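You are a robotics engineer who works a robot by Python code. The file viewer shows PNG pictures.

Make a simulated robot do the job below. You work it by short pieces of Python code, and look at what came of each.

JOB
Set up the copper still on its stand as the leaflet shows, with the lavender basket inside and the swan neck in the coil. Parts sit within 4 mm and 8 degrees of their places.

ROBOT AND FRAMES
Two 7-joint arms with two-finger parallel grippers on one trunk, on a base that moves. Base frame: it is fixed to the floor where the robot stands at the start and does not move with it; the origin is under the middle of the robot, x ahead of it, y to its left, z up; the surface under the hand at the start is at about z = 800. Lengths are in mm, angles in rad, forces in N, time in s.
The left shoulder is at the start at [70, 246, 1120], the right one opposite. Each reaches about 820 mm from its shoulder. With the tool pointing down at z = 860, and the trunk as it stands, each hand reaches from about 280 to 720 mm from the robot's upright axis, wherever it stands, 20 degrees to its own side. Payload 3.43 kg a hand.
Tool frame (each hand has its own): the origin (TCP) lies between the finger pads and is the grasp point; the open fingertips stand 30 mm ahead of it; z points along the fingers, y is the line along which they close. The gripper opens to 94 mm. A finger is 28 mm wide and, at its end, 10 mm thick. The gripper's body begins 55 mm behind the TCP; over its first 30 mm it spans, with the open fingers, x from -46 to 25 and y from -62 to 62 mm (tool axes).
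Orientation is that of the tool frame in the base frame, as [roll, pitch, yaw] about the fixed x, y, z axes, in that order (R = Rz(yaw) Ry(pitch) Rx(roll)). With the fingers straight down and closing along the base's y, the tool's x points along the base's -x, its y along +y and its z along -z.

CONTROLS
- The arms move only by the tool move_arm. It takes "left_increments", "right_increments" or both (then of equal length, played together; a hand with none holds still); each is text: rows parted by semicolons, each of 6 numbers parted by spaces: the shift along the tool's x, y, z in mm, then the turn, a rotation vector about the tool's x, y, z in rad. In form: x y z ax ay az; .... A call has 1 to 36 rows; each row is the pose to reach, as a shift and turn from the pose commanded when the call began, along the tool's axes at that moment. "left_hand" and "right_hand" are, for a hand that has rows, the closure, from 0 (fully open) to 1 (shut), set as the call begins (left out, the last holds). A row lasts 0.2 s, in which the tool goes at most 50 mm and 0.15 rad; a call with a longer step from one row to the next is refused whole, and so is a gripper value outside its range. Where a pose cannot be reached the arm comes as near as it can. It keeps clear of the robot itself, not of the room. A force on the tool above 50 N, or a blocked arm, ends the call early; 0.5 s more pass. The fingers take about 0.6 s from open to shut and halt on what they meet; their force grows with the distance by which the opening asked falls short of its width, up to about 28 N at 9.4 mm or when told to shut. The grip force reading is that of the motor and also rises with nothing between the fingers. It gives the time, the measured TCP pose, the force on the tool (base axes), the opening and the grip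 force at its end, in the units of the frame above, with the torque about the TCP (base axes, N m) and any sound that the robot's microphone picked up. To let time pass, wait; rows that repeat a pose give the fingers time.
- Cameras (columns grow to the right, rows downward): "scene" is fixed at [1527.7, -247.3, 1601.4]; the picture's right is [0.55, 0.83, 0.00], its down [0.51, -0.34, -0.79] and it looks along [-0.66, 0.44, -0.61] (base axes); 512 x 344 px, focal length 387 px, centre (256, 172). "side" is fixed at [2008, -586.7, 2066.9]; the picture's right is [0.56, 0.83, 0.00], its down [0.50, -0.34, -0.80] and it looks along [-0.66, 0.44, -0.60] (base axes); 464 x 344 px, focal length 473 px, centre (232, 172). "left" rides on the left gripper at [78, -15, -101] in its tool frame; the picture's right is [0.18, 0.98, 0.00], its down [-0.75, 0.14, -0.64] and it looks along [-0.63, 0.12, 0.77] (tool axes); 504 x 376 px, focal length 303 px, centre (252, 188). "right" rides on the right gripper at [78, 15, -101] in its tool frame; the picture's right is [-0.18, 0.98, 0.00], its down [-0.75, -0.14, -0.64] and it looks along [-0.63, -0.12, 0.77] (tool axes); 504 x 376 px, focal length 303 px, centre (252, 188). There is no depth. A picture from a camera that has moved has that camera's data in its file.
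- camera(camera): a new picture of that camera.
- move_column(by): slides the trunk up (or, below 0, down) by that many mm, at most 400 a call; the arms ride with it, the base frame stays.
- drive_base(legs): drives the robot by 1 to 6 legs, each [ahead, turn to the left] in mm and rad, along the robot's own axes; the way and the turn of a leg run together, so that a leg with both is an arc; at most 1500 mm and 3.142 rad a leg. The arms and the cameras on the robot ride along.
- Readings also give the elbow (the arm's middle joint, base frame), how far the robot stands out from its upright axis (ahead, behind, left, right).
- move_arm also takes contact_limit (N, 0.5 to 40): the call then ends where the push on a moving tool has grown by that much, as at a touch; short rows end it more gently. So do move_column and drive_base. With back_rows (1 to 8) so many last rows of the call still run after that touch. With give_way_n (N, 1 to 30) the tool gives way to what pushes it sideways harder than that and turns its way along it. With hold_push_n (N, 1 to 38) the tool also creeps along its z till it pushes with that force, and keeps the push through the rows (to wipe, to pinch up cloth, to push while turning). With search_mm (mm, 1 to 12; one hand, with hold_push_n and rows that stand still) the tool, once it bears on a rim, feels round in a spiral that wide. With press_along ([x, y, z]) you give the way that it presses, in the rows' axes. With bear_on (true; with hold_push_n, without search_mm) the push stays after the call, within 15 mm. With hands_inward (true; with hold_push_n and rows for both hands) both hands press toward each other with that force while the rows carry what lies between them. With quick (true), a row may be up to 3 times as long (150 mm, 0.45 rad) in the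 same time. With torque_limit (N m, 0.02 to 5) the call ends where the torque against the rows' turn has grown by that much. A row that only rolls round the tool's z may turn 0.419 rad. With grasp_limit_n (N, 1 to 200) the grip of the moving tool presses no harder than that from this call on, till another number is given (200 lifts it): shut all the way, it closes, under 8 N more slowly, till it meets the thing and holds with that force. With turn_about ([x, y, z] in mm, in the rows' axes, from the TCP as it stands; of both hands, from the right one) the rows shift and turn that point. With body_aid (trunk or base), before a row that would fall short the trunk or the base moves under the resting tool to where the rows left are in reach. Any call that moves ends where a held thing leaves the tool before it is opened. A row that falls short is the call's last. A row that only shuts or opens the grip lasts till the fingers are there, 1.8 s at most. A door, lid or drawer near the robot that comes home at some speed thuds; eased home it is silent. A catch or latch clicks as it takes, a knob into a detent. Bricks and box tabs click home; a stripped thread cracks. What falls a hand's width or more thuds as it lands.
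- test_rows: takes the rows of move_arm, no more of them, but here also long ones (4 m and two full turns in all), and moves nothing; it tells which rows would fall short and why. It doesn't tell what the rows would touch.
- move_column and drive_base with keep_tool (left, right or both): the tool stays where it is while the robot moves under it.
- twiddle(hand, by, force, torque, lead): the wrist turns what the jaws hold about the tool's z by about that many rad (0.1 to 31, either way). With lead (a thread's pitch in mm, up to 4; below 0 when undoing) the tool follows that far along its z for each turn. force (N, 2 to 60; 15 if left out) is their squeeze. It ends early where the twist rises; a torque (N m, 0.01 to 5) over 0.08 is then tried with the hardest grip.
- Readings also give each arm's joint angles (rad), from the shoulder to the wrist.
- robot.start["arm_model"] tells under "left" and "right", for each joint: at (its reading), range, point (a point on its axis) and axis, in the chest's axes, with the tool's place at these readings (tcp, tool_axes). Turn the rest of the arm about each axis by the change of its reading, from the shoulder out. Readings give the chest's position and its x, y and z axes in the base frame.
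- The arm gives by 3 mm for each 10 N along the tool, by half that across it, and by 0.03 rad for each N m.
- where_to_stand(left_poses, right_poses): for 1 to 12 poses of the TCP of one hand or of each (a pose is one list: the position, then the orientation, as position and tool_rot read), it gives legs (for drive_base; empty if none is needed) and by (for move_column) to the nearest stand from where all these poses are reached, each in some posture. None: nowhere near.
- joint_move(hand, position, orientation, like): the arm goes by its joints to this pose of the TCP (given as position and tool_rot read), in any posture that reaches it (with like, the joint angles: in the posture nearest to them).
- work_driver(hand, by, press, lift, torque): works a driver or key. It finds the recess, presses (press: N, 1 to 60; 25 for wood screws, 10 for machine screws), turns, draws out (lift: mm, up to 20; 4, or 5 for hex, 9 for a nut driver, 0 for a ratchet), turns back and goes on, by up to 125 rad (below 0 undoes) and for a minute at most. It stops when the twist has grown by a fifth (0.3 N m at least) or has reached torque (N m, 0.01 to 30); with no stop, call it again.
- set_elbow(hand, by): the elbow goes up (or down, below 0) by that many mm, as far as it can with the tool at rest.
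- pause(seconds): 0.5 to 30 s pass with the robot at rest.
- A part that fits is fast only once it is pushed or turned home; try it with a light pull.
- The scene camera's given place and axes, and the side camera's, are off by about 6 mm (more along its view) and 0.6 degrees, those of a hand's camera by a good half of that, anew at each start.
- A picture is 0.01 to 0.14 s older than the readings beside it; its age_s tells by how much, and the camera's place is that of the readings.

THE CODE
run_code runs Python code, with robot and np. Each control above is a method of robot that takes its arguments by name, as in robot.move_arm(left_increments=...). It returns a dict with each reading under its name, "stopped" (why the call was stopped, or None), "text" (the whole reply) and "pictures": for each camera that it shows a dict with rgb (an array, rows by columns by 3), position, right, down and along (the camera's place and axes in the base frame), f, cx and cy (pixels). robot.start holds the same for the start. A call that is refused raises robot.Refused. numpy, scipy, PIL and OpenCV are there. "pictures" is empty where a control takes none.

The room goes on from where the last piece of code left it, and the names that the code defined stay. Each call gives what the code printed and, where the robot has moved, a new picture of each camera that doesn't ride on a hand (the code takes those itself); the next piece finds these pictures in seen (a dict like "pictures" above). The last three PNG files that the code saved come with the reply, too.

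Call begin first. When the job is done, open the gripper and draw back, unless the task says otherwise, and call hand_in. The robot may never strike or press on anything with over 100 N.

Request:
begin()

```text
The code runs in /workdir/runs/start0.
t: 0.0
left_position: [436.9, 316.1, 1054.5]
left_tool_rot: [-3.142, 0.001, 3.141]
left_ft_force: [0.0, -0.3, 0.5]
left_wrist_torque: [0.0, 0.02, -0.03]
left_finger_gap: 94.1
left_grasp_force: 0.1
left_joint angles: [2.957, -0.082, -0.246, 1.981, 0.468, -1.178, 0.016]
left_elbow: [150.6, 228.6, 1397.7]
right_position: [581.0, -85.9, 1118.3]
right_tool_rot: [-3.14, 0.0, 3.142]
right_ft_force: [0.0, -0.1, -0.8]
right_wrist_torque: [-0.02, -0.02, -0.04]
right_finger_gap: 94.0
right_grasp_force: 0.0
right_joint angles: [2.484, -0.106, 0.367, 1.072, 0.377, -1.705, 0.895]
right_elbow: [267.4, -203.3, 1329.0]
trunk travel left (down, up): [-700.0, 140.0]
robot x, y, heading: [0.6, -3.6, 0.002]
stands out: [641.0, 272.0, 378.0, 309.0]
chest position: [0.3, 0.2, 1120.0]
chest axes: [[1.0, 0.0, -0.0001], [0.0, 1.0, -0.0001], [0.0001, 0.0001, 1.0]]
at 0 s; pictures: scene, side
```

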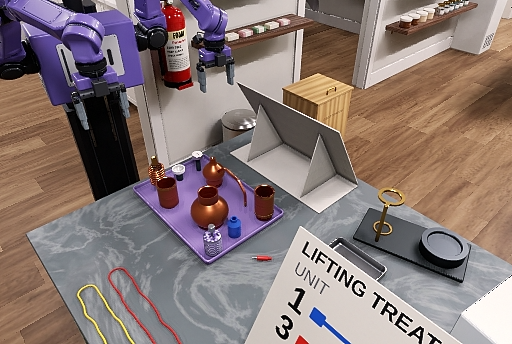

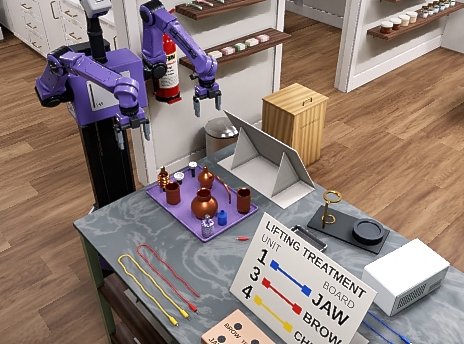

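```python
from PIL import Image
import numpy as np
print(robot.start.keys())
print(robot.start['arm_model'])
def save(p,name,scale=2,crop=None):
    im=Image.fromarray(np.asarray(p['rgb']).astype(np.uint8))
    if crop: im=im.crop(crop)
    im=im.resize((int(im.width*scale),int(im.height*scale)),Image.LANCZOS)
    im.save(name)
L=robot.camera(camera='left'); R=robot.camera(camera='right')
print(L.keys()); print(L['text'])
save(L['pictures']['left'],'l.png'); save(R['pictures']['right'],'r.png')
save(robot.start['pictures']['scene'],'s.png',4,(110,120,490,300))
```

```text
dict_keys(['stopped', 'text', 't', 'left_position', 'left_tool_rot', 'left_ft_force', 'left_wrist_torque', 'left_finger_gap', 'left_grasp_force', 'left_joint angles', 'left_elbow', 'right_position', 'right_tool_rot', 'right_ft_force', 'right_wrist_torque', 'right_finger_gap', 'right_grasp_force', 'right_joint angles', 'right_elbow', 'trunk travel left (down, up)', 'robot x, y, heading', 'stands out', 'chest position', 'chest axes', 'pictures', 'arm_model'])
{'left': {'at': [2.95624, -0.08133, -0.24557, 1.98095, 0.46792, -1.17845, 0.01623], 'range': [[-1.15192, 2.96706], [-0.40143, 2.56563], [-2.56563, 2.56563], [0.03491, 2.51327], [-2.86234, 2.86234], [-2.86234, 2.86234], [-3.00197, 3.00197]], 'point': [[69.8, 177.0, 0.1], [69.8, 246.2, 0.1], [85.8, 239.1, 85.2], [151.4, 229.8, 279.0], [253.8, 257.8, 246.4], [436.7, 315.7, 124.3], [436.8, 315.7, 69.3]], 'axis': [[0.0, -1.0, -0.0001], [-0.9829, 0.0, 0.1841], [-0.1835, 0.0813, -0.9797], [-0.2245, 0.9668, 0.1223], [-0.8045, -0.2547, 0.5366], [-0.0142, -0.8659, 0.5], [-0.0004, -0.0002, 1.0]], 'slides': [False, False, False, False, False, False, False], 'tcp': [436.8, 315.7, -65.7], 'tool_axes': [[-1.0, -0.0001, -0.0004], [-0.0001, 1.0, 0.0002], [0.0004, 0.0002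, -1.0]]}, 'right': {'at': [2.48448, -0.10647, 0.36617, 1.07128, 0.37717, -1.70449, 0.8957], 'range': [[-1.15192, 2.96706], [-0.40143, 2.56563], [-2.56563, 2.56563], [0.03491, 2.51327], [-2.86234, 2.86234], [-2.86234, 2.86234], [-3.00197, 3.00197]], 'point': [[69.8, -177.1, 0.1], [69.8, -246.4, 0.1], [122.6, -237.1, 68.4], [266.9, -205.1, 210.2], [371.0, -168.5, 223.2], [580.1, -85.8, 189.1], [580.1, -85.8, 134.1]], 'axis': [[0.0, -1.0, -0.0001], [0.7918, 0.0, -0.6108], [0.6073, 0.1062, 0.7873], [-0.3441, 0.9284, 0.1402], [0.9195, 0.3634, -0.1499], [0.6763, -0.541, -0.4999], [0.0003, 0.0, -1.0]], 'slides': [False, False, False, False, False, False, False], 'tcp': [580.2, -85.8, -0.9], 'tool_axes': [[-1.0, -0.0002, -0.0003], [-0.0002, 1.0, 0.0], [0.0003, 0.0, -1.0]]}}
dict_keys(['stopped', 'text', 'taken', 'pictures'])
taken
at 0 s; pictures: l.png, r.png, s.png
```

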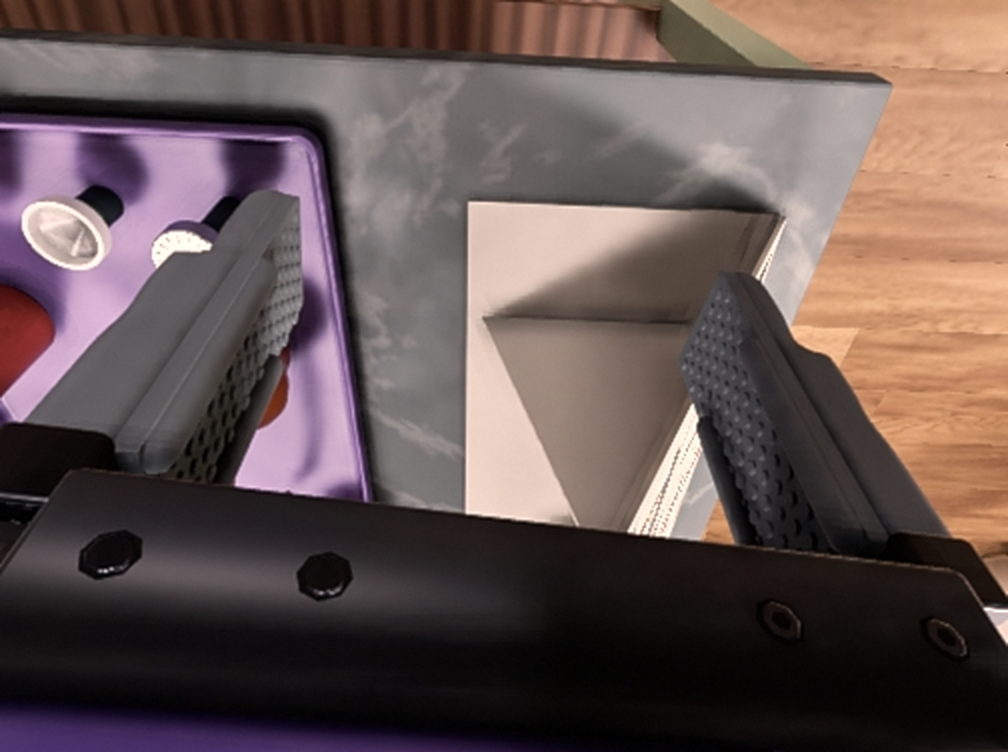

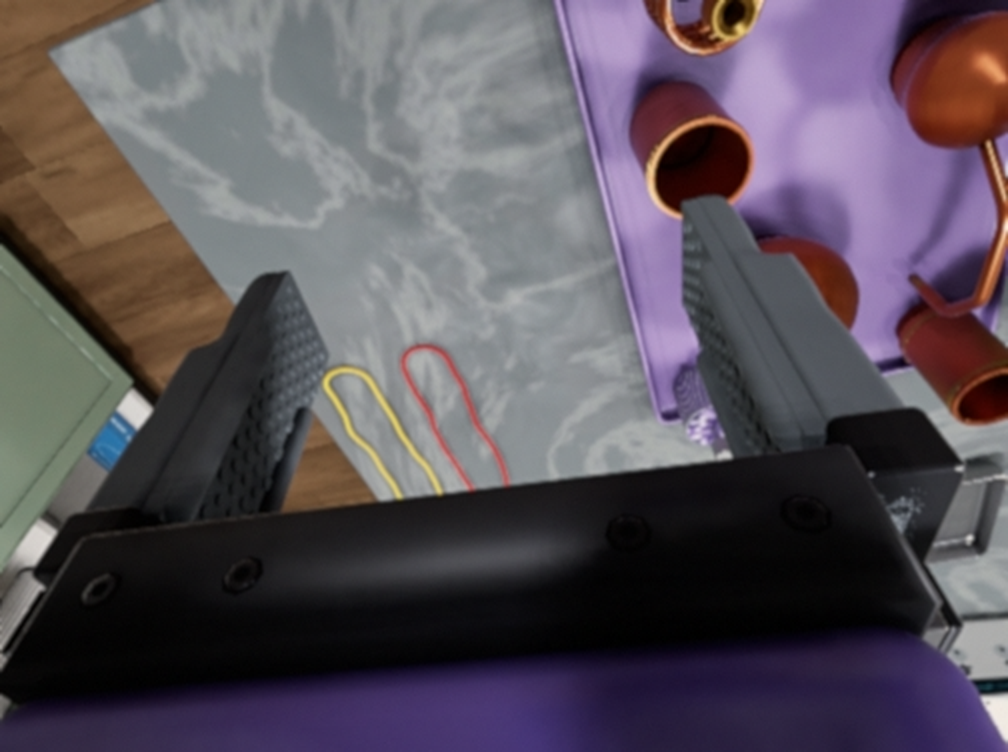

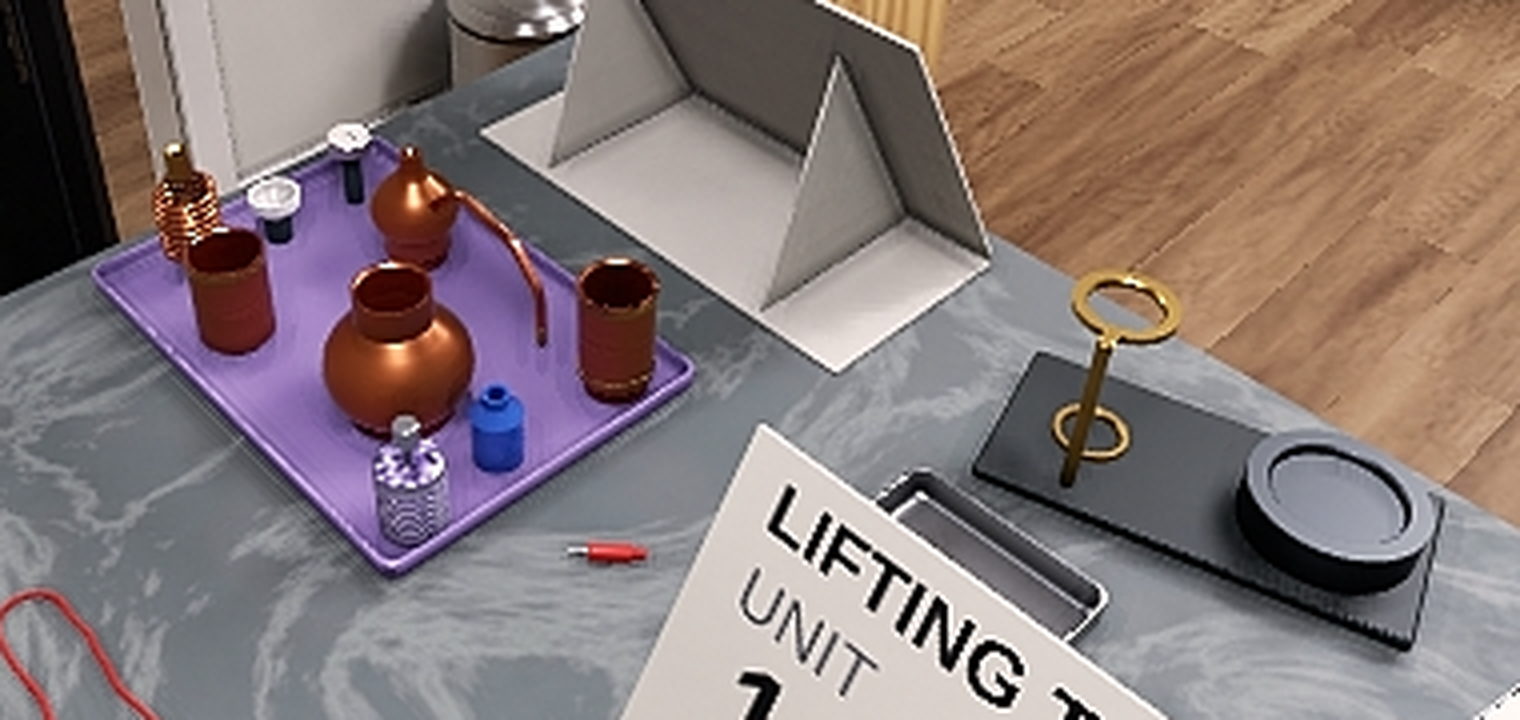

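```python
from scipy.spatial.transform import Rotation as Rot
import cv2
def ray(p,u,v):
    d=np.array(p['along'])+np.array(p['right'])*(u-p['cx'])/p['f']+np.array(p['down'])*(v-p['cy'])/p['f']
    return np.array(p['position'],float),d/np.linalg.norm(d)
def onz(p,u,v,z=800):
    o,d=ray(p,u,v); return o+d*(z-o[2])/d[2]
def proj(p,X):
    X=np.atleast_2d(np.array(X,float))-np.array(p['position'])
    z=X@np.array(p['along'])
    return np.stack([p['cx']+p['f']*(X@np.array(p['right']))/z,p['cy']+p['f']*(X@np.array(p['down']))/z],-1)
def tri(obs):
    A=np.zeros((3,3));b=np.zeros(3)
    for p,u,v in obs:
        o,d=ray(p,u,v);M=np.eye(3)-np.outer(d,d);A+=M;b+=M@o
    X=np.linalg.solve(A,b)
    return X,[np.round(proj(p,X)[0]-[u,v],1) for p,u,v in obs]
np.set_printoptions(precision=2,suppress=True)
S=robot.start['pictures']['scene']; D=robot.start['pictures']['side']
print({k:v for k,v in S.items() if k!='rgb'})
def sp(u,v): return (110+u/4,120+v/4)
for n,(u,v) in dict(tray_a=(95,270),tray_b=(390,572),tray_c=(692,372),tray_d=(370,140),leaf_a=(482,130),leaf_b=(836,372),leaf_c=(990,265),st_a=(975,470),st_b=(1038,352),st_c=(1443,497),st_d=(1410,648),plug=(610,552),pan=(915,470),pan2=(1105,595)).items():
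    print(n,onz(S,*sp(u,v)))
for n,(u,v) in dict(c1=(27,232),c2=(510,255),c3=(400,193)).items(): print(n,onz(S,u,v))
for n,(u,v) in dict(c1=(73,222),c2=(464,255),c3=(228,335),c4=(160,344)).items(): print(n,onz(D,u,v))
print(onz(L['pictures']['left'],445,42))
save(S,'s.png',3); save(D,'d.png',3)
```

```text
{'position': array([1527.7, -247.3, 1601.4]), 'right': array([0.55, 0.83, 0.  ]), 'down': array([ 0.51, -0.34, -0.79]), 'along': array([-0.66,  0.44, -0.61]), 'f': 386.8, 'cx': 256.0, 'cy': 172.0, 'age_s': 0.035}
tray_a [509.07 -46.33 800.  ]
tray_b [912.96   8.49 800.  ]
tray_c [870.79 284.61 800.  ]
tray_d [468.35 223.06 800.  ]
leaf_a [510.46 315.28 800.  ]
leaf_b [930.19 374.27 800.  ]
leaf_c [903.79 560.95 800.  ]
st_a [1058.68  390.04  800.  ]
st_b [998.1  516.36 800.  ]
st_c [1253.34  638.95  800.  ]
st_d [1315.06  508.22  800.  ]
plug [978.34 137.17 800.  ]
pan [1035.6  355.2  800. ]
pan2 [1182.63  382.02  800.  ]
c1 [ 533.1  -365.46  800.  ]
c2 [1333.22  691.25  800.  ]
c3 [1002.43  649.1   800.  ]
c1 [ 541.77 -351.89  800.  ]
c2 [1494.04  762.27  800.  ]
c3 [1295.5 -125.3  800. ]
c4 [1207.85 -311.74  800.  ]
[408.25 524.28 800.  ]
at 0 s; pictures: s.png, d.png
```

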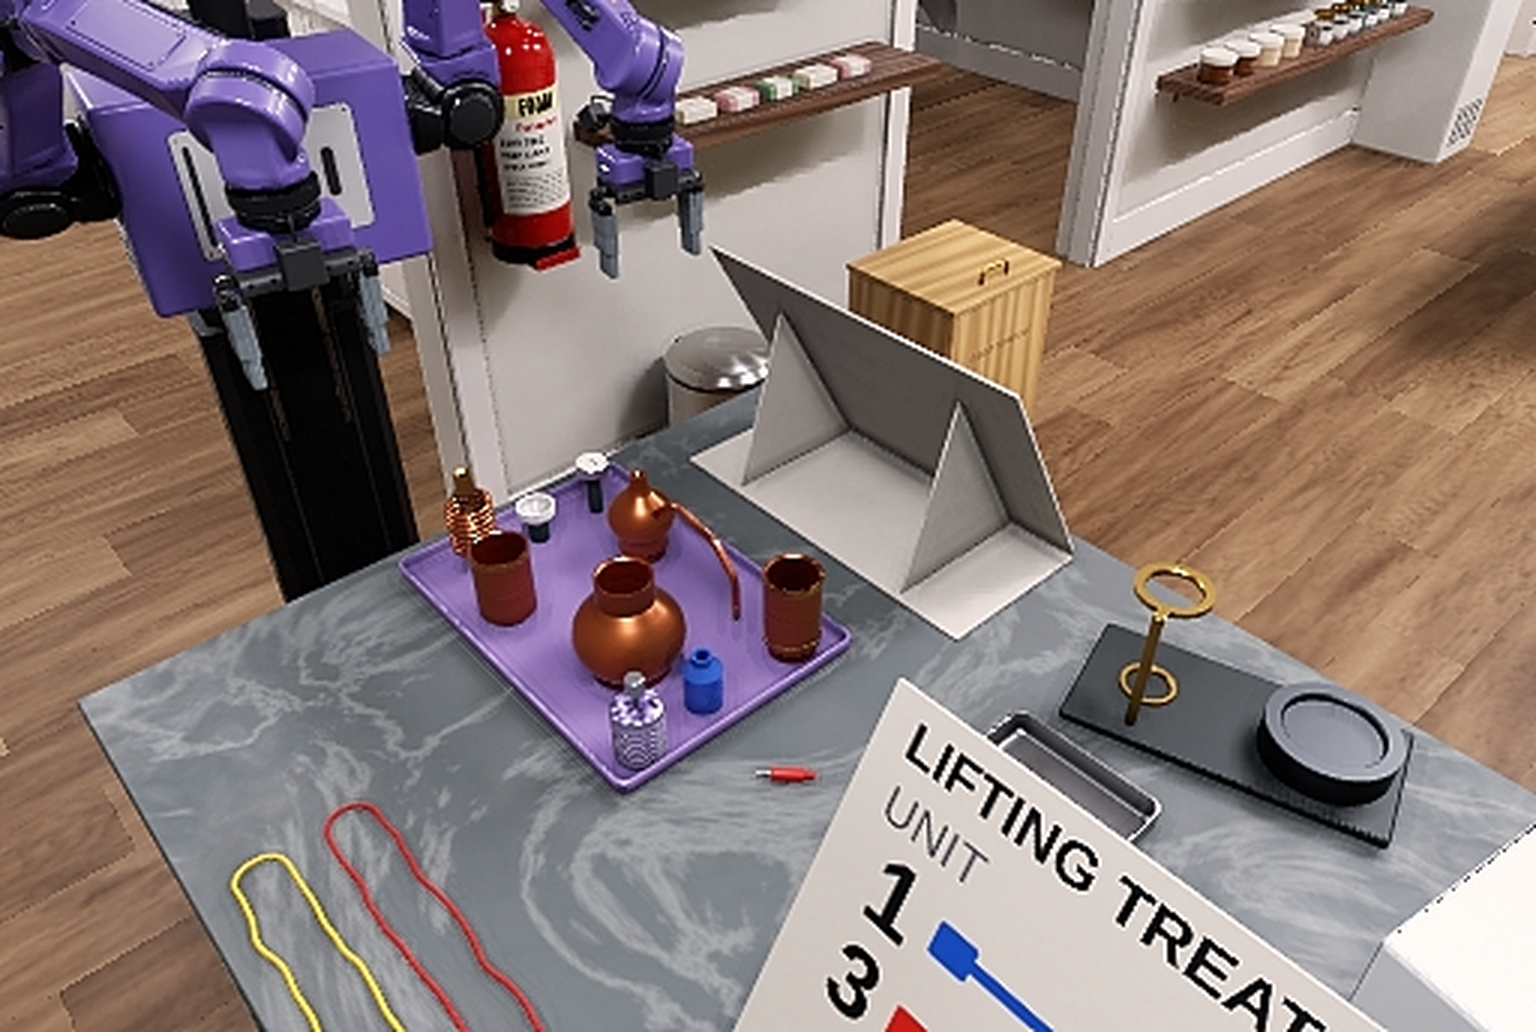

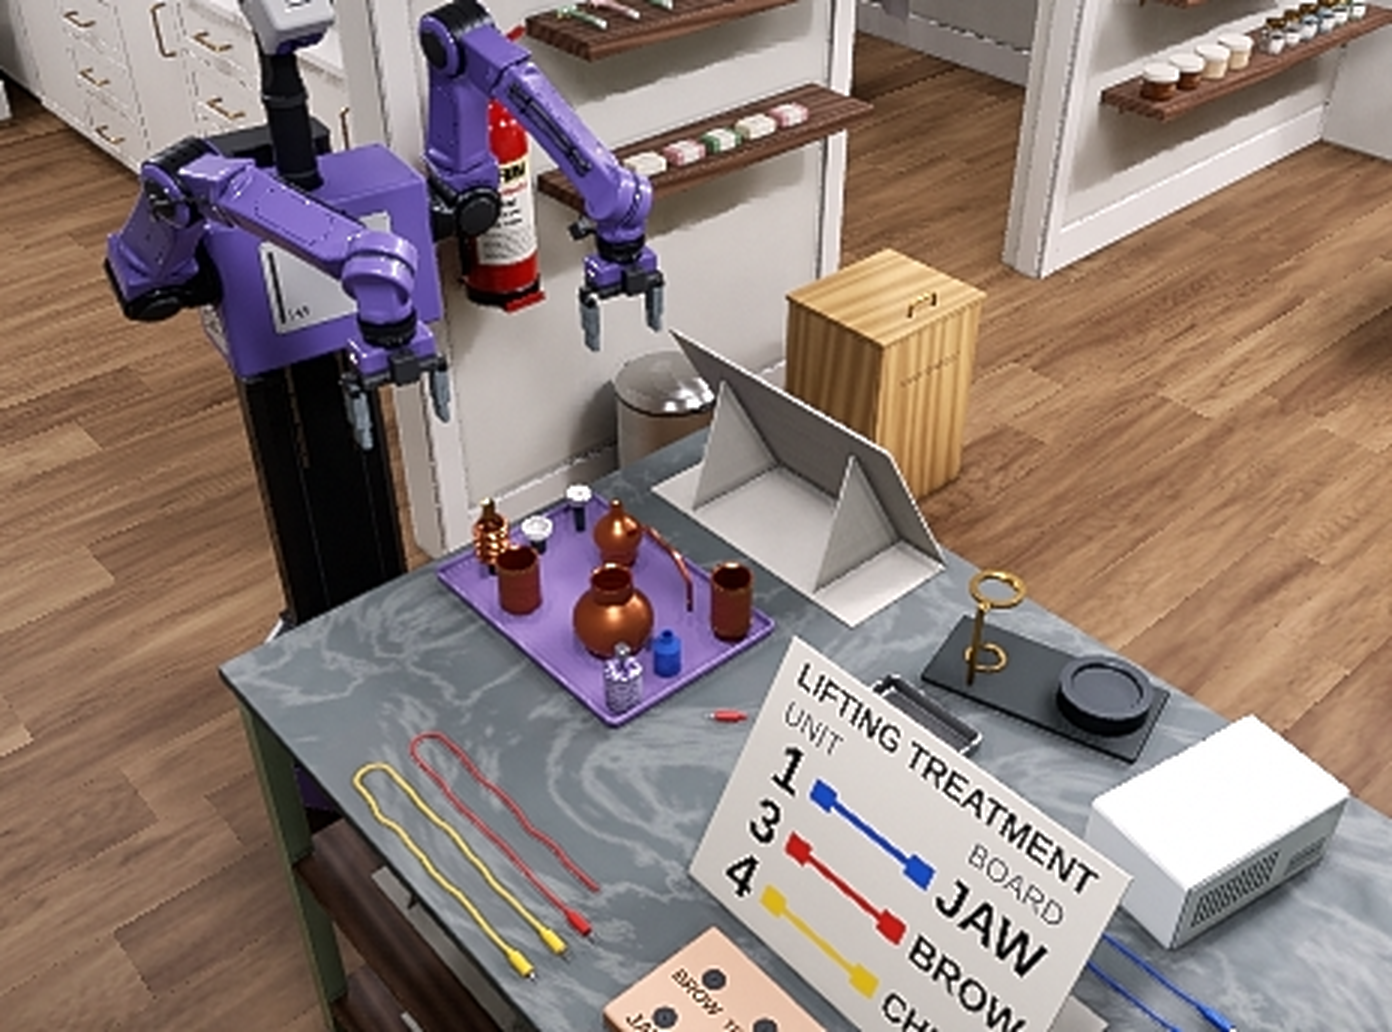

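```python
def d3(u,v,z=0): return onz(D,u/3,v/3,z)
def s3(u,v,z=0): return onz(S,u/3,v/3,z)
print('hamper bottom right',d3(962,472))
print('wall base near bin',d3(470,520),d3(610,455),d3(785,372),d3(440,560))
print('wall 2 base',d3(1040,275),d3(1005,262),d3(1325,140),d3(1390,160))
print('wall 2 base',s3(1093,265),s3(1060,252),s3(1355,148),s3(1440,162))
for n,(a,b) in dict(h1=((848,265),(787,297)),h2=((957,220),(890,250)),h3=((1061,263),(985,293)),h4=((952,311),(882,345)),bin=((668,365),(616,385)),shelf=((942,60),(873,103)),shelf0=((577,132),(541,178)),leaftop=((711,247),(672,330)),leaftop2=((1020,395),(890,452)),sign=((902,678),(794,637)),ring=((1173,590),(996,589))).items():
    print(n,tri([(S,a[0]/3,a[1]/3),(D,b[0]/3,b[1]/3)]))
for z in (500,600,700): print(z,d3(985,293,z),d3(787,297,z),d3(882,345,z),d3(890,250,z))
```

```text
hamper bottom right [ -40.62 1587.43    0.  ]
wall base near bin [-548.9   468.02    0.  ] [-597.37  889.42    0.  ] [-674.95 1504.39    0.  ] [-449.52  341.32    0.  ]
wall 2 base [-697.9  2508.97    0.  ] [-822.9  2479.81    0.  ] [-884.7  4155.76    0.  ] [-637.51 4194.62    0.  ]
wall 2 base [-724.86 2473.19   -0.  ] [-851.34 2455.1     0.  ] [-899.14 4074.12    0.  ] [-633.08 4210.01    0.  ]
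h1 (array([-231.61, 1135.9 ,  544.58]), [array([2.4, 0. ]), array([-2.3, -0. ])])
h2 (array([-387.08, 1574.01,  478.86]), [array([1.9, 0.7]), array([-1.8, -0.6])])
h3 (array([-185.95, 1722.35,  407.33]), [array([1.2, 0.9]), array([-1.1, -0.9])])
h4 (array([ -60.08, 1278.63,  465.18]), [array([2.1, 1. ]), array([-1.9, -0.9])])
bin (array([-193.02,  672.57,  483.66]), [array([ 1.4, -1.5]), array([-1.3,  1.4])])
shelf (array([-443.64, 1531.93,  840.96]), [array([2. , 0.4]), array([-1.8, -0.4])])
shelf0 (array([-385.33,  624.2 ,  885.94]), [array([ 2.4, -1.7]), array([-2.1,  1.5])])
leaftop (array([ 589.34,  313.81, 1106.52]), [array([ 2.3, -0.9]), array([-1.7,  0.7])])
leaftop2 (array([ 891.7 ,  457.07, 1031.94]), [array([0.8, 1.2]), array([-0.6, -0.9])])
sign (array([1105.31,  144.62, 1023.5 ]), [array([ 0.4, -0.2]), array([-0.2,  0.2])])
ring (array([1062.17,  508.75,  894.12]), [array([-0.1,  0.5]), array([ 0.1, -0.4])])
500 [ -49.65 1590.91  500.  ] [-288.28 1199.21  500.  ] [   1.08 1241.18  500.  ] [-340.01 1549.72  500.  ]
600 [  81.67 1451.94  600.  ] [-141.73 1085.23  600.  ] [ 129.16 1124.52  600.  ] [-190.16 1413.37  600.  ]
700 [ 212.99 1312.96  700.  ] [  4.82 971.25 700.  ] [ 257.24 1007.87  700.  ] [ -40.31 1277.02  700.  ]
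at 0 s; pictures: none, as the robot has not moved
```

```python
ST={'r':robot.start}
def upd(r):
    if 'left_position' in r: ST['r']=r
    return r
def RM(rpy): return Rot.from_euler('xyz',rpy).as_matrix()
def RPY(R): return Rot.from_matrix(R).as_euler('xyz')
def pose(h):
    r=ST['r']; return np.array(r[h+'_position'],float),RM(r[h+'_tool_rot'])
def Rz(a): return Rot.from_euler('z',a,degrees=True).as_matrix()
def Ry(a): return Rot.from_euler('y',a,degrees=True).as_matrix()
def Rx(a): return Rot.from_euler('x',a,degrees=True).as_matrix()
R0=np.diag([-1.,1,-1])
def Rd(yaw=0,tilt=0):
    # fingers down; yaw about vertical; tilt>0 points the fingers forward
    return Rz(yaw)@Ry(-tilt)@R0
def mkrows(h,wps,mm=35,rad=0.12):
    p0,Q0=pose(h); rows=[]; pa,Qa=p0,Q0
    for pb,Qb in wps:
        pb=pa if pb is None else np.array(pb,float); Qb=Qa if Qb is None else Qb
        rv=Rot.from_matrix(Qa.T@Qb).as_rotvec()
        n=max(1,int(np.ceil(max(np.linalg.norm(pb-pa)/mm,np.linalg.norm(rv)/rad))))
        for i in range(1,n+1):
            p=pa+(pb-pa)*i/n; Q=Qa@Rot.from_rotvec(rv*i/n).as_matrix()
            rows.append(np.r_[Q0.T@(p-p0),Rot.from_matrix(Q0.T@Q).as_rotvec()])
        pa,Qa=pb,Qb
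    return rows
def txt(rows): return '; '.join(' '.join(f'{x:.2f}' if i<3 else f'{x:.4f}' for i,x in enumerate(r)) for r in rows)
def brief(h):
    r=ST['r']
    print(h,'t',r['t'],'p',r[h+'_position'],'rot',r[h+'_tool_rot'],'F',r[h+'_ft_force'],'T',r[h+'_wrist_torque'],'gap',r[h+'_finger_gap'],'gf',r[h+'_grasp_force'],'stopped',r['stopped'])
    known=('t:','left_','right_','trunk travel','robot x','stands out','chest ')
    ex=[l for l in r['text'].split('\n') if l.strip() and not l.startswith(known)]
    if ex: print('  >>',ex)
def test(h,wps):
    r=robot.test_rows(**{h+'_increments':txt(mkrows(h,wps,mm=80,rad=0.25))}); print(r['text']); return r
def go(h,p=None,Q=None,mm=35,rad=0.12,grip=None,wps=None,hold=0,quiet=False,**kw):
    rows=mkrows(h,wps or [(p,Q)],mm,rad); rows+= [rows[-1]]*hold
    assert len(rows)<=36,len(rows)
    a={h+'_increments':txt(rows)}
    if grip is not None: a[h+'_hand']=grip
    r=upd(robot.move_arm(**a,**kw))
    if not quiet: brief(h)
    return r
PICS={}
def cam(h,name=None,scale=2,crop=None,flip=False):
    p=robot.camera(camera=h)['pictures'][h]
    if name:
        PICS[name]=p; save(p,name+'.png',scale,crop)
    return p
test('left',[((280,420,1200),Rd(90))])
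```

```text
left hand would fall short: row 2, 3, 4, 5, 6, 7 (row 2: the arm would meet the robot's body; short by 26.0 mm and 0.157 rad; the last pose is in reach with the trunk moved by 100.0 mm; with body_aid the robot looks for a place from which the rows are in reach)
at 0 s; pictures: scene, side
```

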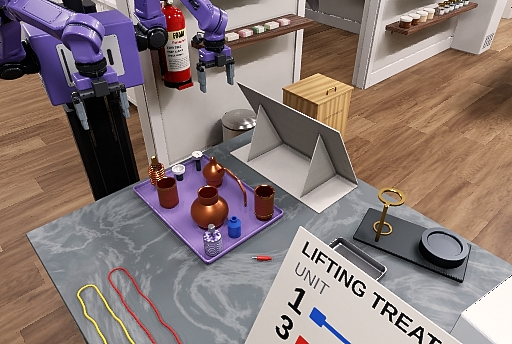

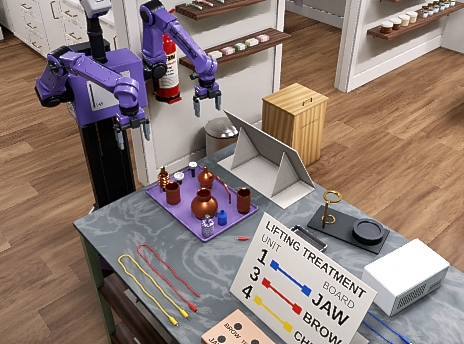

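```python
upd(robot.move_column(by=130)); brief('left'); brief('right')
test('left',[((400,450,1200),Rd(0)),((350,520,1200),Rd(90))])
test('left',[((400,450,1200),Rd(0)),((350,520,1200),Rd(60))])
```

```text
left t 2.2 p [438.4, 315.6, 1184.0] rot [-3.142, 0.001, 3.141] F [-0.2, -0.5, -0.1] T [0.0, 0.02, -0.01] gap 94.1 gf 0.0 stopped None
right t 2.2 p [582.0, -86.2, 1247.7] rot [-3.14, 0.0, 3.142] F [0.3, -0.6, -0.2] T [-0.01, 0.01, 0.0] gap 94.0 gf 0.1 stopped None
every row is in reach
every row is in reach
at 2 s; pictures: scene, side
```

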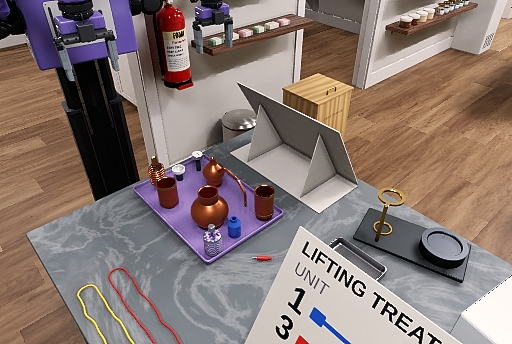

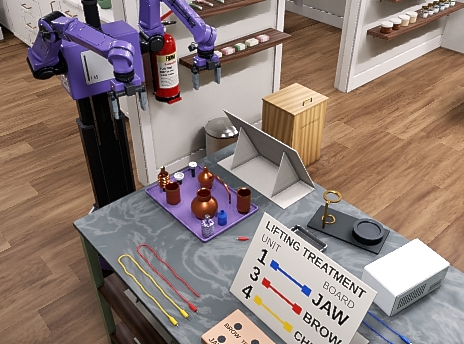

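```python
cam('left','l0')
go('left',wps=[((400,450,1200),Rd(0)),((350,520,1200),Rd(90))])
cam('left','l1')
go('left',(330,520,1220),Rd(100,20))
cam('left','l2')
```

```text
left t 6.5 p [348.8, 519.7, 1199.7] rot [-3.14, -0.004, -1.572] F [0.3, 0.3, 0.5] T [0.04, -0.03, 0.0] gap 94.1 gf 0.0 stopped None
  >> ["left joints allow a turn about the tool's z of: [4.014, -2.269]"]
left t 8.5 p [328.7, 520.8, 1220.0] rot [3.137, 0.351, -1.398] F [-0.7, -0.7, -0.6] T [-0.01, 0.02, 0.0] gap 94.1 gf 0.1 stopped None
  >> ["left joints allow a turn about the tool's z of: [4.189, -0.175]"]
at 8 s; pictures: scene, side, l0.png, l1.png, l2.png
```

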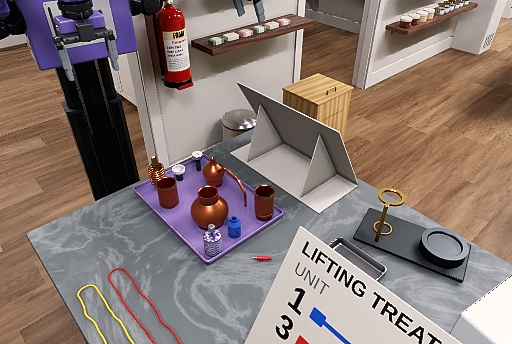

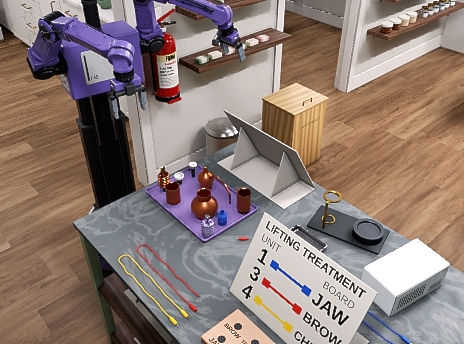

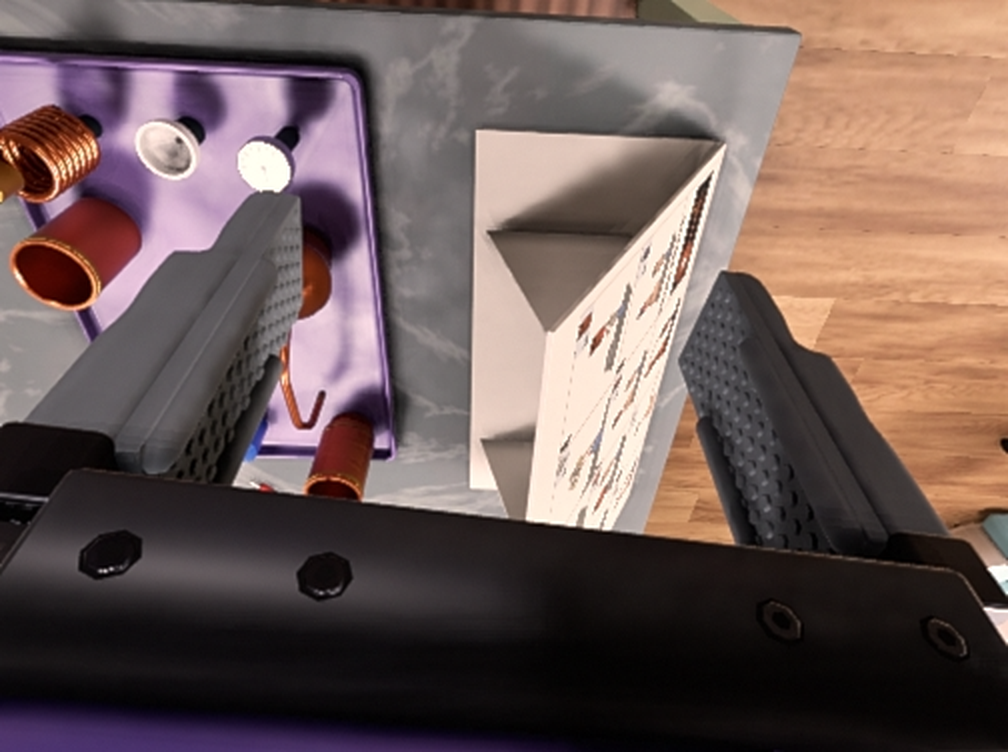

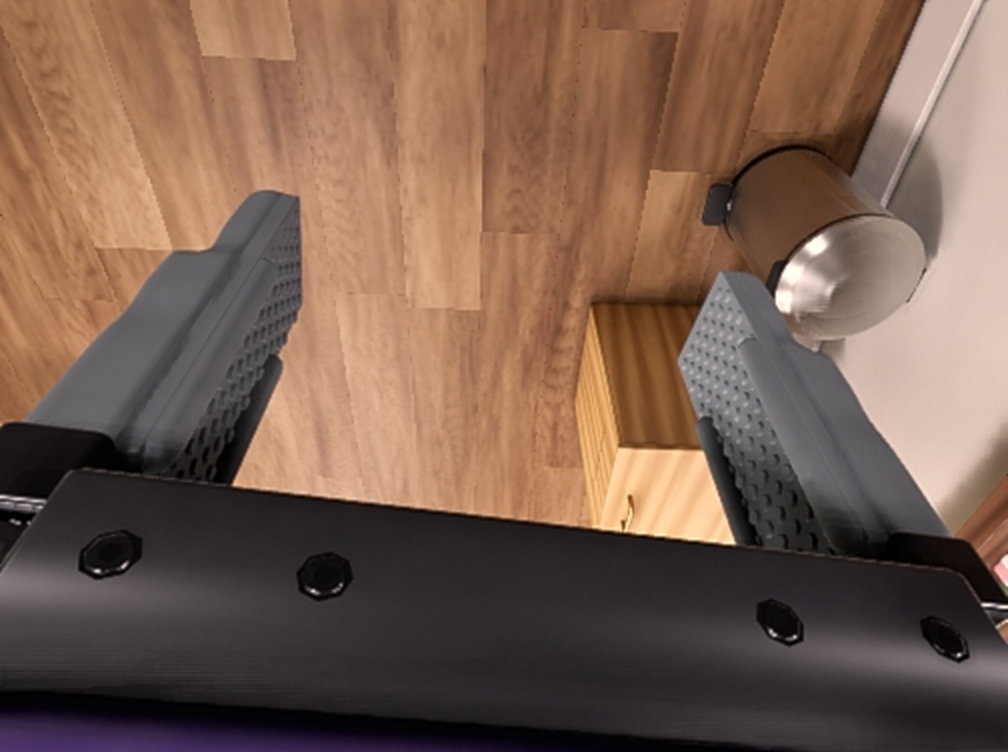

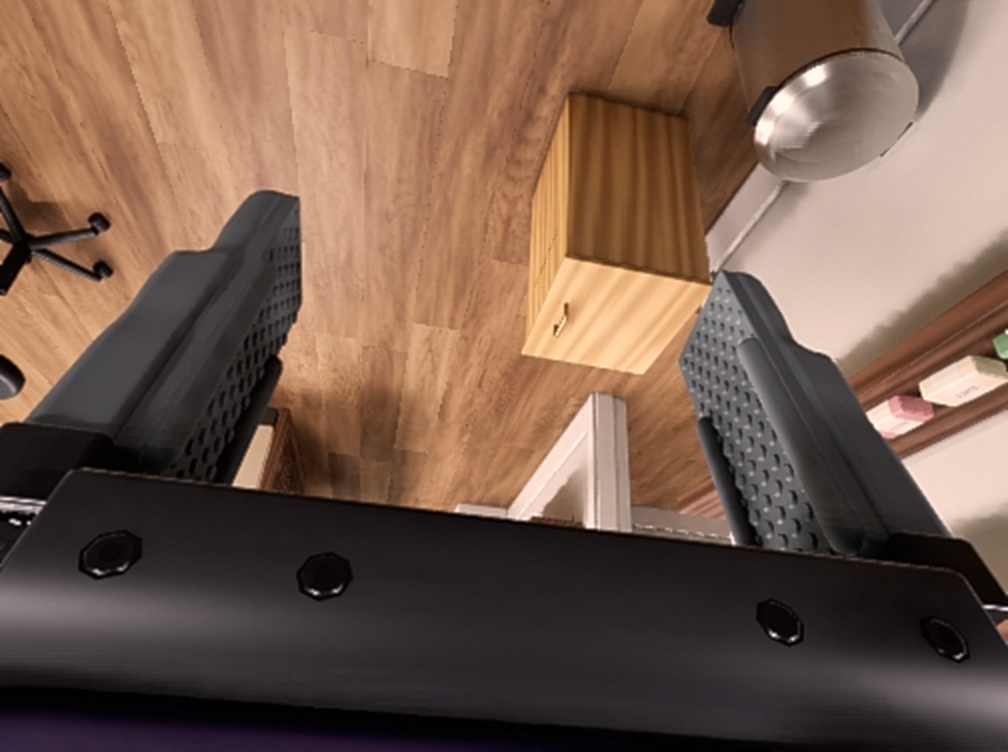

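```python
def f2(n,u,v,z=0,s=2): return onz(PICS[n],u/s,v/s,z)
print('pedal',f2('l1',705,200,20),'bin',f2('l1',735,180),f2('l1',800,146),f2('l1',725,230))
print('hamper',f2('l1',592,304),f2('l2',569,95),f2('l2',685,118),f2('l2',530,190))
print('wall',f2('l1',925,0),f2('l1',855,170))
print('stool',f2('l2',100,222),f2('l2',103,270),f2('l2',22,245),f2('l2',3,172))
print('table corner',f2('l0',797,32,800),f2('l0',640,530,800),f2('l0',300,5,800))
print('leaf top',tri([(PICS['l0'],548/2,330/2),(S,711/3,247/3)]))
go('left',(420,600,1220),Rd(45,10))
cam('left','l3')
```

```text
pedal [-174.62  911.95   20.  ] bin [-229.9   863.69   -0.  ] [-334.29  769.15    0.  ] [-257.27  979.9     0.  ]
hamper [  -8.69 1233.39    0.  ] [  -9.57 1232.67    0.  ] [-291.33 1181.97    0.  ] [ -34.37 1536.6     0.  ]
wall [-430.52  481.13    0.  ] [-477.13  795.25    0.  ]
stool [1154.88 2190.53    0.  ] [1195.97 2460.42    0.  ] [1432.58 2427.66    0.  ] [1383.31 2073.88    0.  ]
table corner [407.58 520.02 800.  ] [985.46 601.38 800.  ] [455.7  175.36 800.  ]
leaf top (array([ 511.18,  350.13, 1064.  ]), [array([1.4, 1.1]), array([-0.4,  0.2])])
left t 10.9 p [419.8, 601.5, 1221.8] rot [-3.141, 0.177, -2.357] F [0.8, 0.2, -0.6] T [-0.02, -0.02, 0.01] gap 94.1 gf 0.0 stopped None
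  >> ["left joints allow a turn about the tool's z of: [3.491, -3.142]"]
at 11 s; pictures: scene, side, l3.png
```

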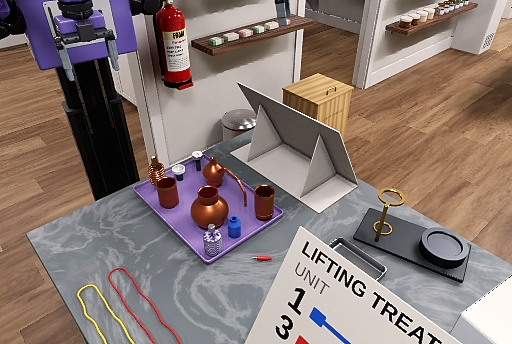

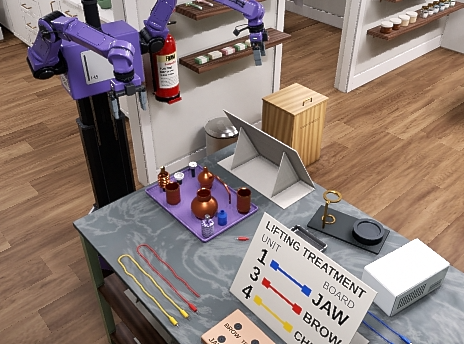

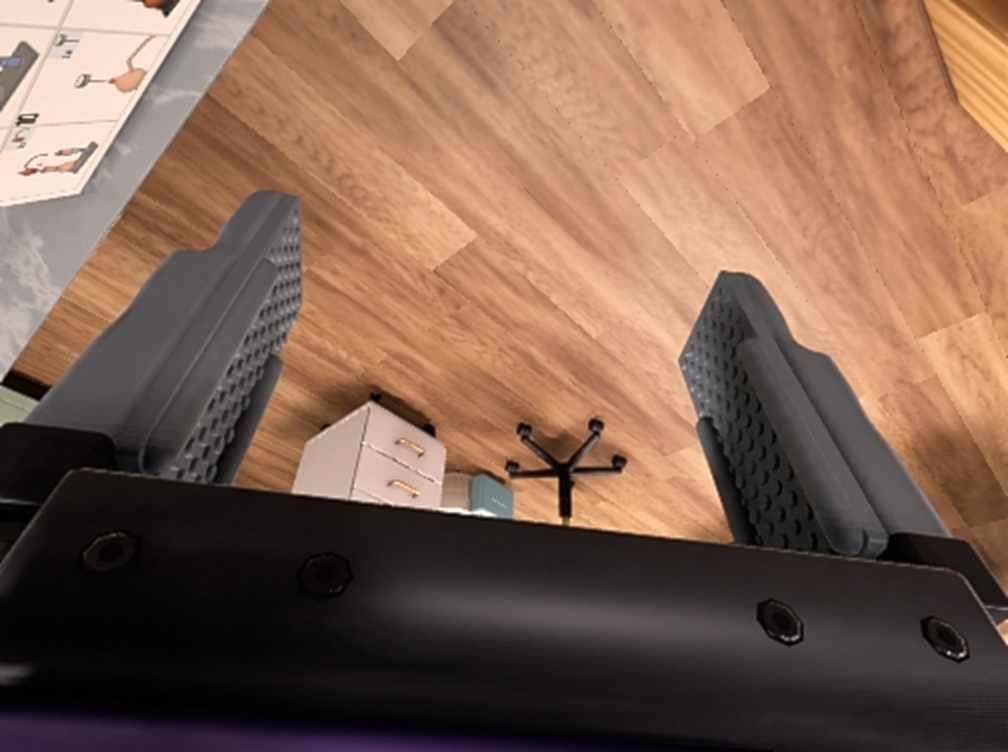

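```python
go('left',wps=[((400,450,1200),Rd(0,0)),((330,400,1180),Rd(0,-30))])
cam('left','l4')
print(ST['r']['stands out'])
```

```text
left t 13.7 p [330.9, 396.5, 1180.1] rot [3.137, -0.524, -3.138] F [0.6, -0.3, 0.3] T [-0.01, -0.03, 0.0] gap 94.1 gf 0.0 stopped None
  >> ["left joints allow a turn about the tool's z of: [3.316, -0.349]"]
[641.0, 272.0, 458.0, 309.0]
at 14 s; pictures: scene, side, l4.png
```

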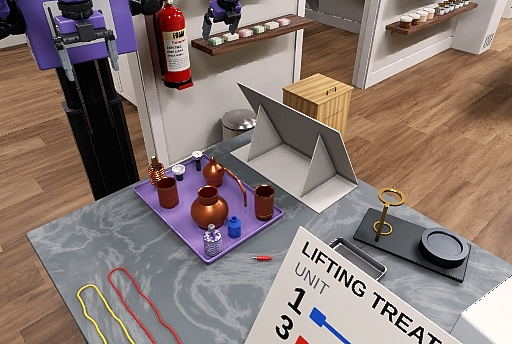

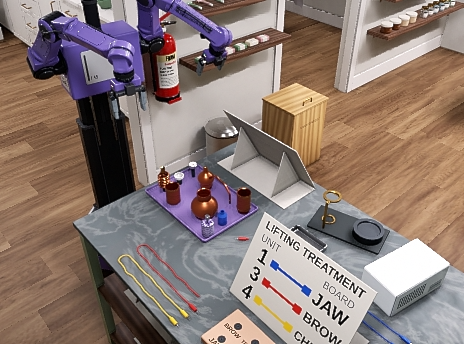

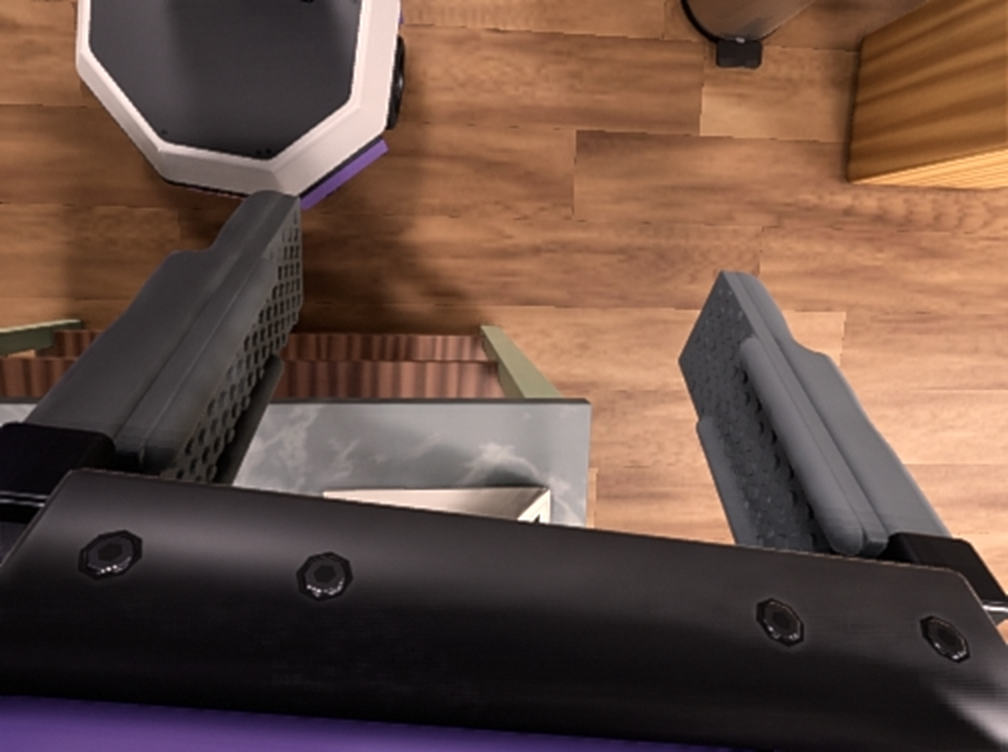

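```python
for z in (60,150,300):
    print(z,[f2('l4',u,v,z)[:2] for u,v in [(404,80),(387,147),(305,207),(160,178),(78,70)]])
print('leg',f2('l4',490,326),'pedal',f2('l4',738,67,20),f2('l4',760,67,20),'hamper',f2('l4',847,182), 'corner',f2('l4',589,402,800))
go('left',wps=[((400,330,1180),Rd(0,0))])
go('right',(560,-200,1200),Rd(0,0))
go('left',(600,130,1130),Rd(0,-15))
cam('left','l5')
```

```text
60 [array([-15.14, 255.34]), array([110.82, 239.22]), array([248.61,  98.6 ]), array([ 240.84, -169.41]), array([  77.05, -321.  ])]
150 [array([  8.8 , 264.43]), array([125.66, 249.48]), array([253.5 , 119.02]), array([ 246.28, -129.63]), array([  94.33, -270.26])]
300 [array([ 48.69, 279.59]), array([150.39, 266.58]), array([261.63, 153.05]), array([255.36, -63.32]), array([ 123.13, -185.71])]
leg [427.94 495.6    0.  ] pedal [-177.29  915.9    20.  ] [-186.18  962.28   20.  ] hamper [  -3.23 1223.13    0.  ] corner [411.98 521.38 800.  ]
left t 15.3 p [401.0, 332.2, 1179.0] rot [-3.134, -0.001, 3.139] F [-0.9, -0.7, -0.2] T [0.0, -0.02, 0.0] gap 94.1 gf 0.0 stopped None
  >> ["left joints allow a turn about the tool's z of: [2.618, -0.175]"]
right t 16.8 p [559.5, -201.6, 1201.6] rot [-3.14, 0.0, 3.142] F [0.7, -0.1, 0.2] T [-0.01, 0.04, -0.04] gap 94.0 gf 0.1 stopped None
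  >> ["right joints allow a turn about the tool's z of: [2.269, -5.061]"]
left t 19.1 p [601.2, 133.2, 1128.5] rot [3.136, -0.266, -3.14] F [0.2, 0.9, 0.2] T [-0.04, 0.01, 0.01] gap 94.1 gf 0.0 stopped None
  >> ["left joints allow a turn about the tool's z of: [4.887, -2.269]"]
at 19 s; pictures: scene, side, l5.png
```

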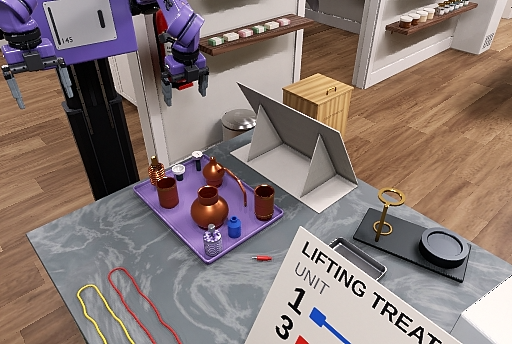

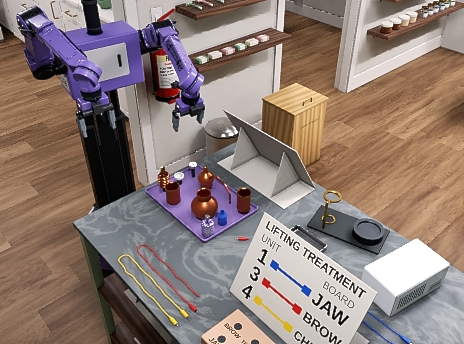

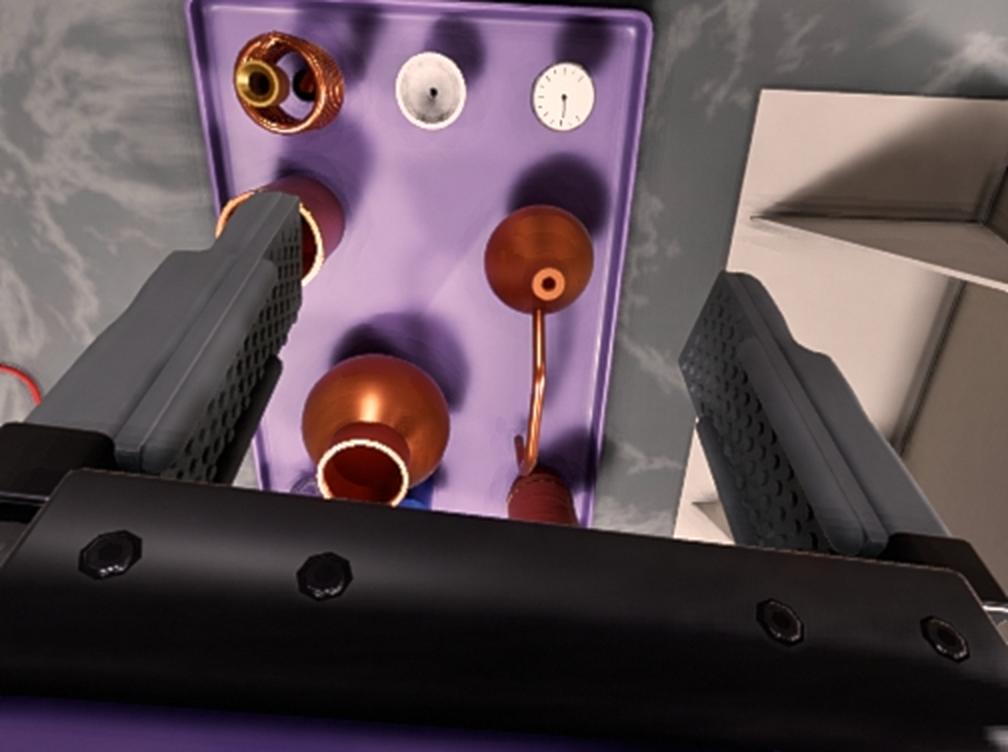

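```python
TH=np.radians(8.0); TC=np.array([409.,520.]); TU=np.array([np.cos(TH),np.sin(TH)]); TV=np.array([np.sin(TH),-np.cos(TH)])
def P(u,v,z=None):
    xy=TC+u*TU+v*TV
    return xy if z is None else np.r_[xy,z]
def UV(p): d=np.array(p)[:2]-TC; return np.array([d@TU,d@TV])
def base():
    b=ST['r']['robot x, y, heading']; return np.array(b[:2],float),b[2]
def wrap(a): return (a+np.pi)%(2*np.pi)-np.pi
def drive(legs,**kw):
    r=upd(robot.drive_base(legs=[[float(a),float(b)] for a,b in legs],**kw)); b,h=base()
    known=('t:','left_','right_','trunk travel','robot x','stands out','chest ','left joints','right joints')
    print('base',b,'uv',UV(b),'hd',round(np.degrees(h),1),'out',r['stands out'],'stopped',r['stopped'],[l for l in r['text'].split('\n') if l.strip() and not l.startswith(known)])
    return r
def legs_to(xy,hd=None,back=False):
    b,h=base(); d=np.array(xy)-b; a=np.arctan2(d[1],d[0]); n=np.linalg.norm(d)
    if back: a=wrap(a+np.pi); n=-n
    L=[[0,wrap(a-h)],[n,0]]
    if hd is not None: L.append([0,wrap(np.radians(hd)-a)])
    return L
def rel(x,y,z):
    b,h=base(); return np.r_[b+Rz(np.degrees(h))[:2,:2]@[x,y],z]
def hd(): return np.degrees(base()[1])
go('left',(440,200,1200),Rd(0)); go('right',(440,-200,1200),Rd(0))
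print(ST['r']['stands out'])
drive(legs_to(P(-335,0),98))
```

```text
left t 21.9 p [439.1, 197.8, 1200.2] rot [3.14, 0.007, -3.138] F [0.9, -0.3, -0.1] T [0.05, -0.03, 0.0] gap 94.1 gf 0.0 stopped None
  >> ["left joints allow a turn about the tool's z of: [5.411, -2.269]"]
right t 23.3 p [440.5, -199.1, 1198.8] rot [-3.14, 0.002, 3.142] F [-0.5, -0.5, 0.8] T [0.02, 0.0, 0.01] gap 94.0 gf 0.1 stopped None
  >> ["right joints allow a turn about the tool's z of: [2.269, -5.411]"]
[499.0, 272.0, 377.0, 357.0]
base [ 88. 486.] uv [-322.61  -11.01] hd 96.3 out [500.0, 272.0, 378.0, 355.0] stopped None []
at 31 s; pictures: scene, side
```

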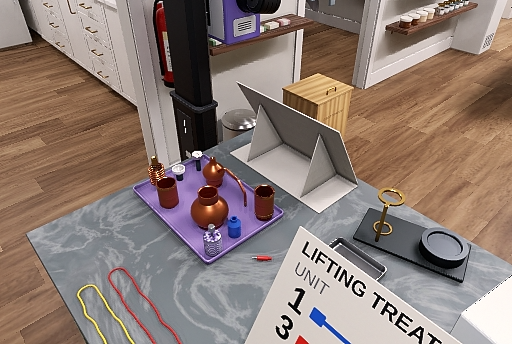

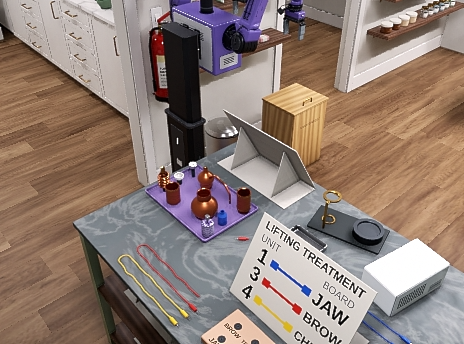

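```python
drive([[335*np.radians(45),-np.radians(45)]])
```

```text
base [ 89.9 486.2] uv [-320.7   -10.94] hd 96.3 out [500.0, 272.0, 377.0, 356.0] stopped stopped in leg 1: the robot was blocked (the scanner: something stands in an arm's way); the commanded pose is now the measured one ['stops so far: 1', "stopped in leg 1: the robot was blocked (the scanner: something stands in an arm's way); the commanded pose is now the measured one"]
at 34 s; pictures: scene, side
```

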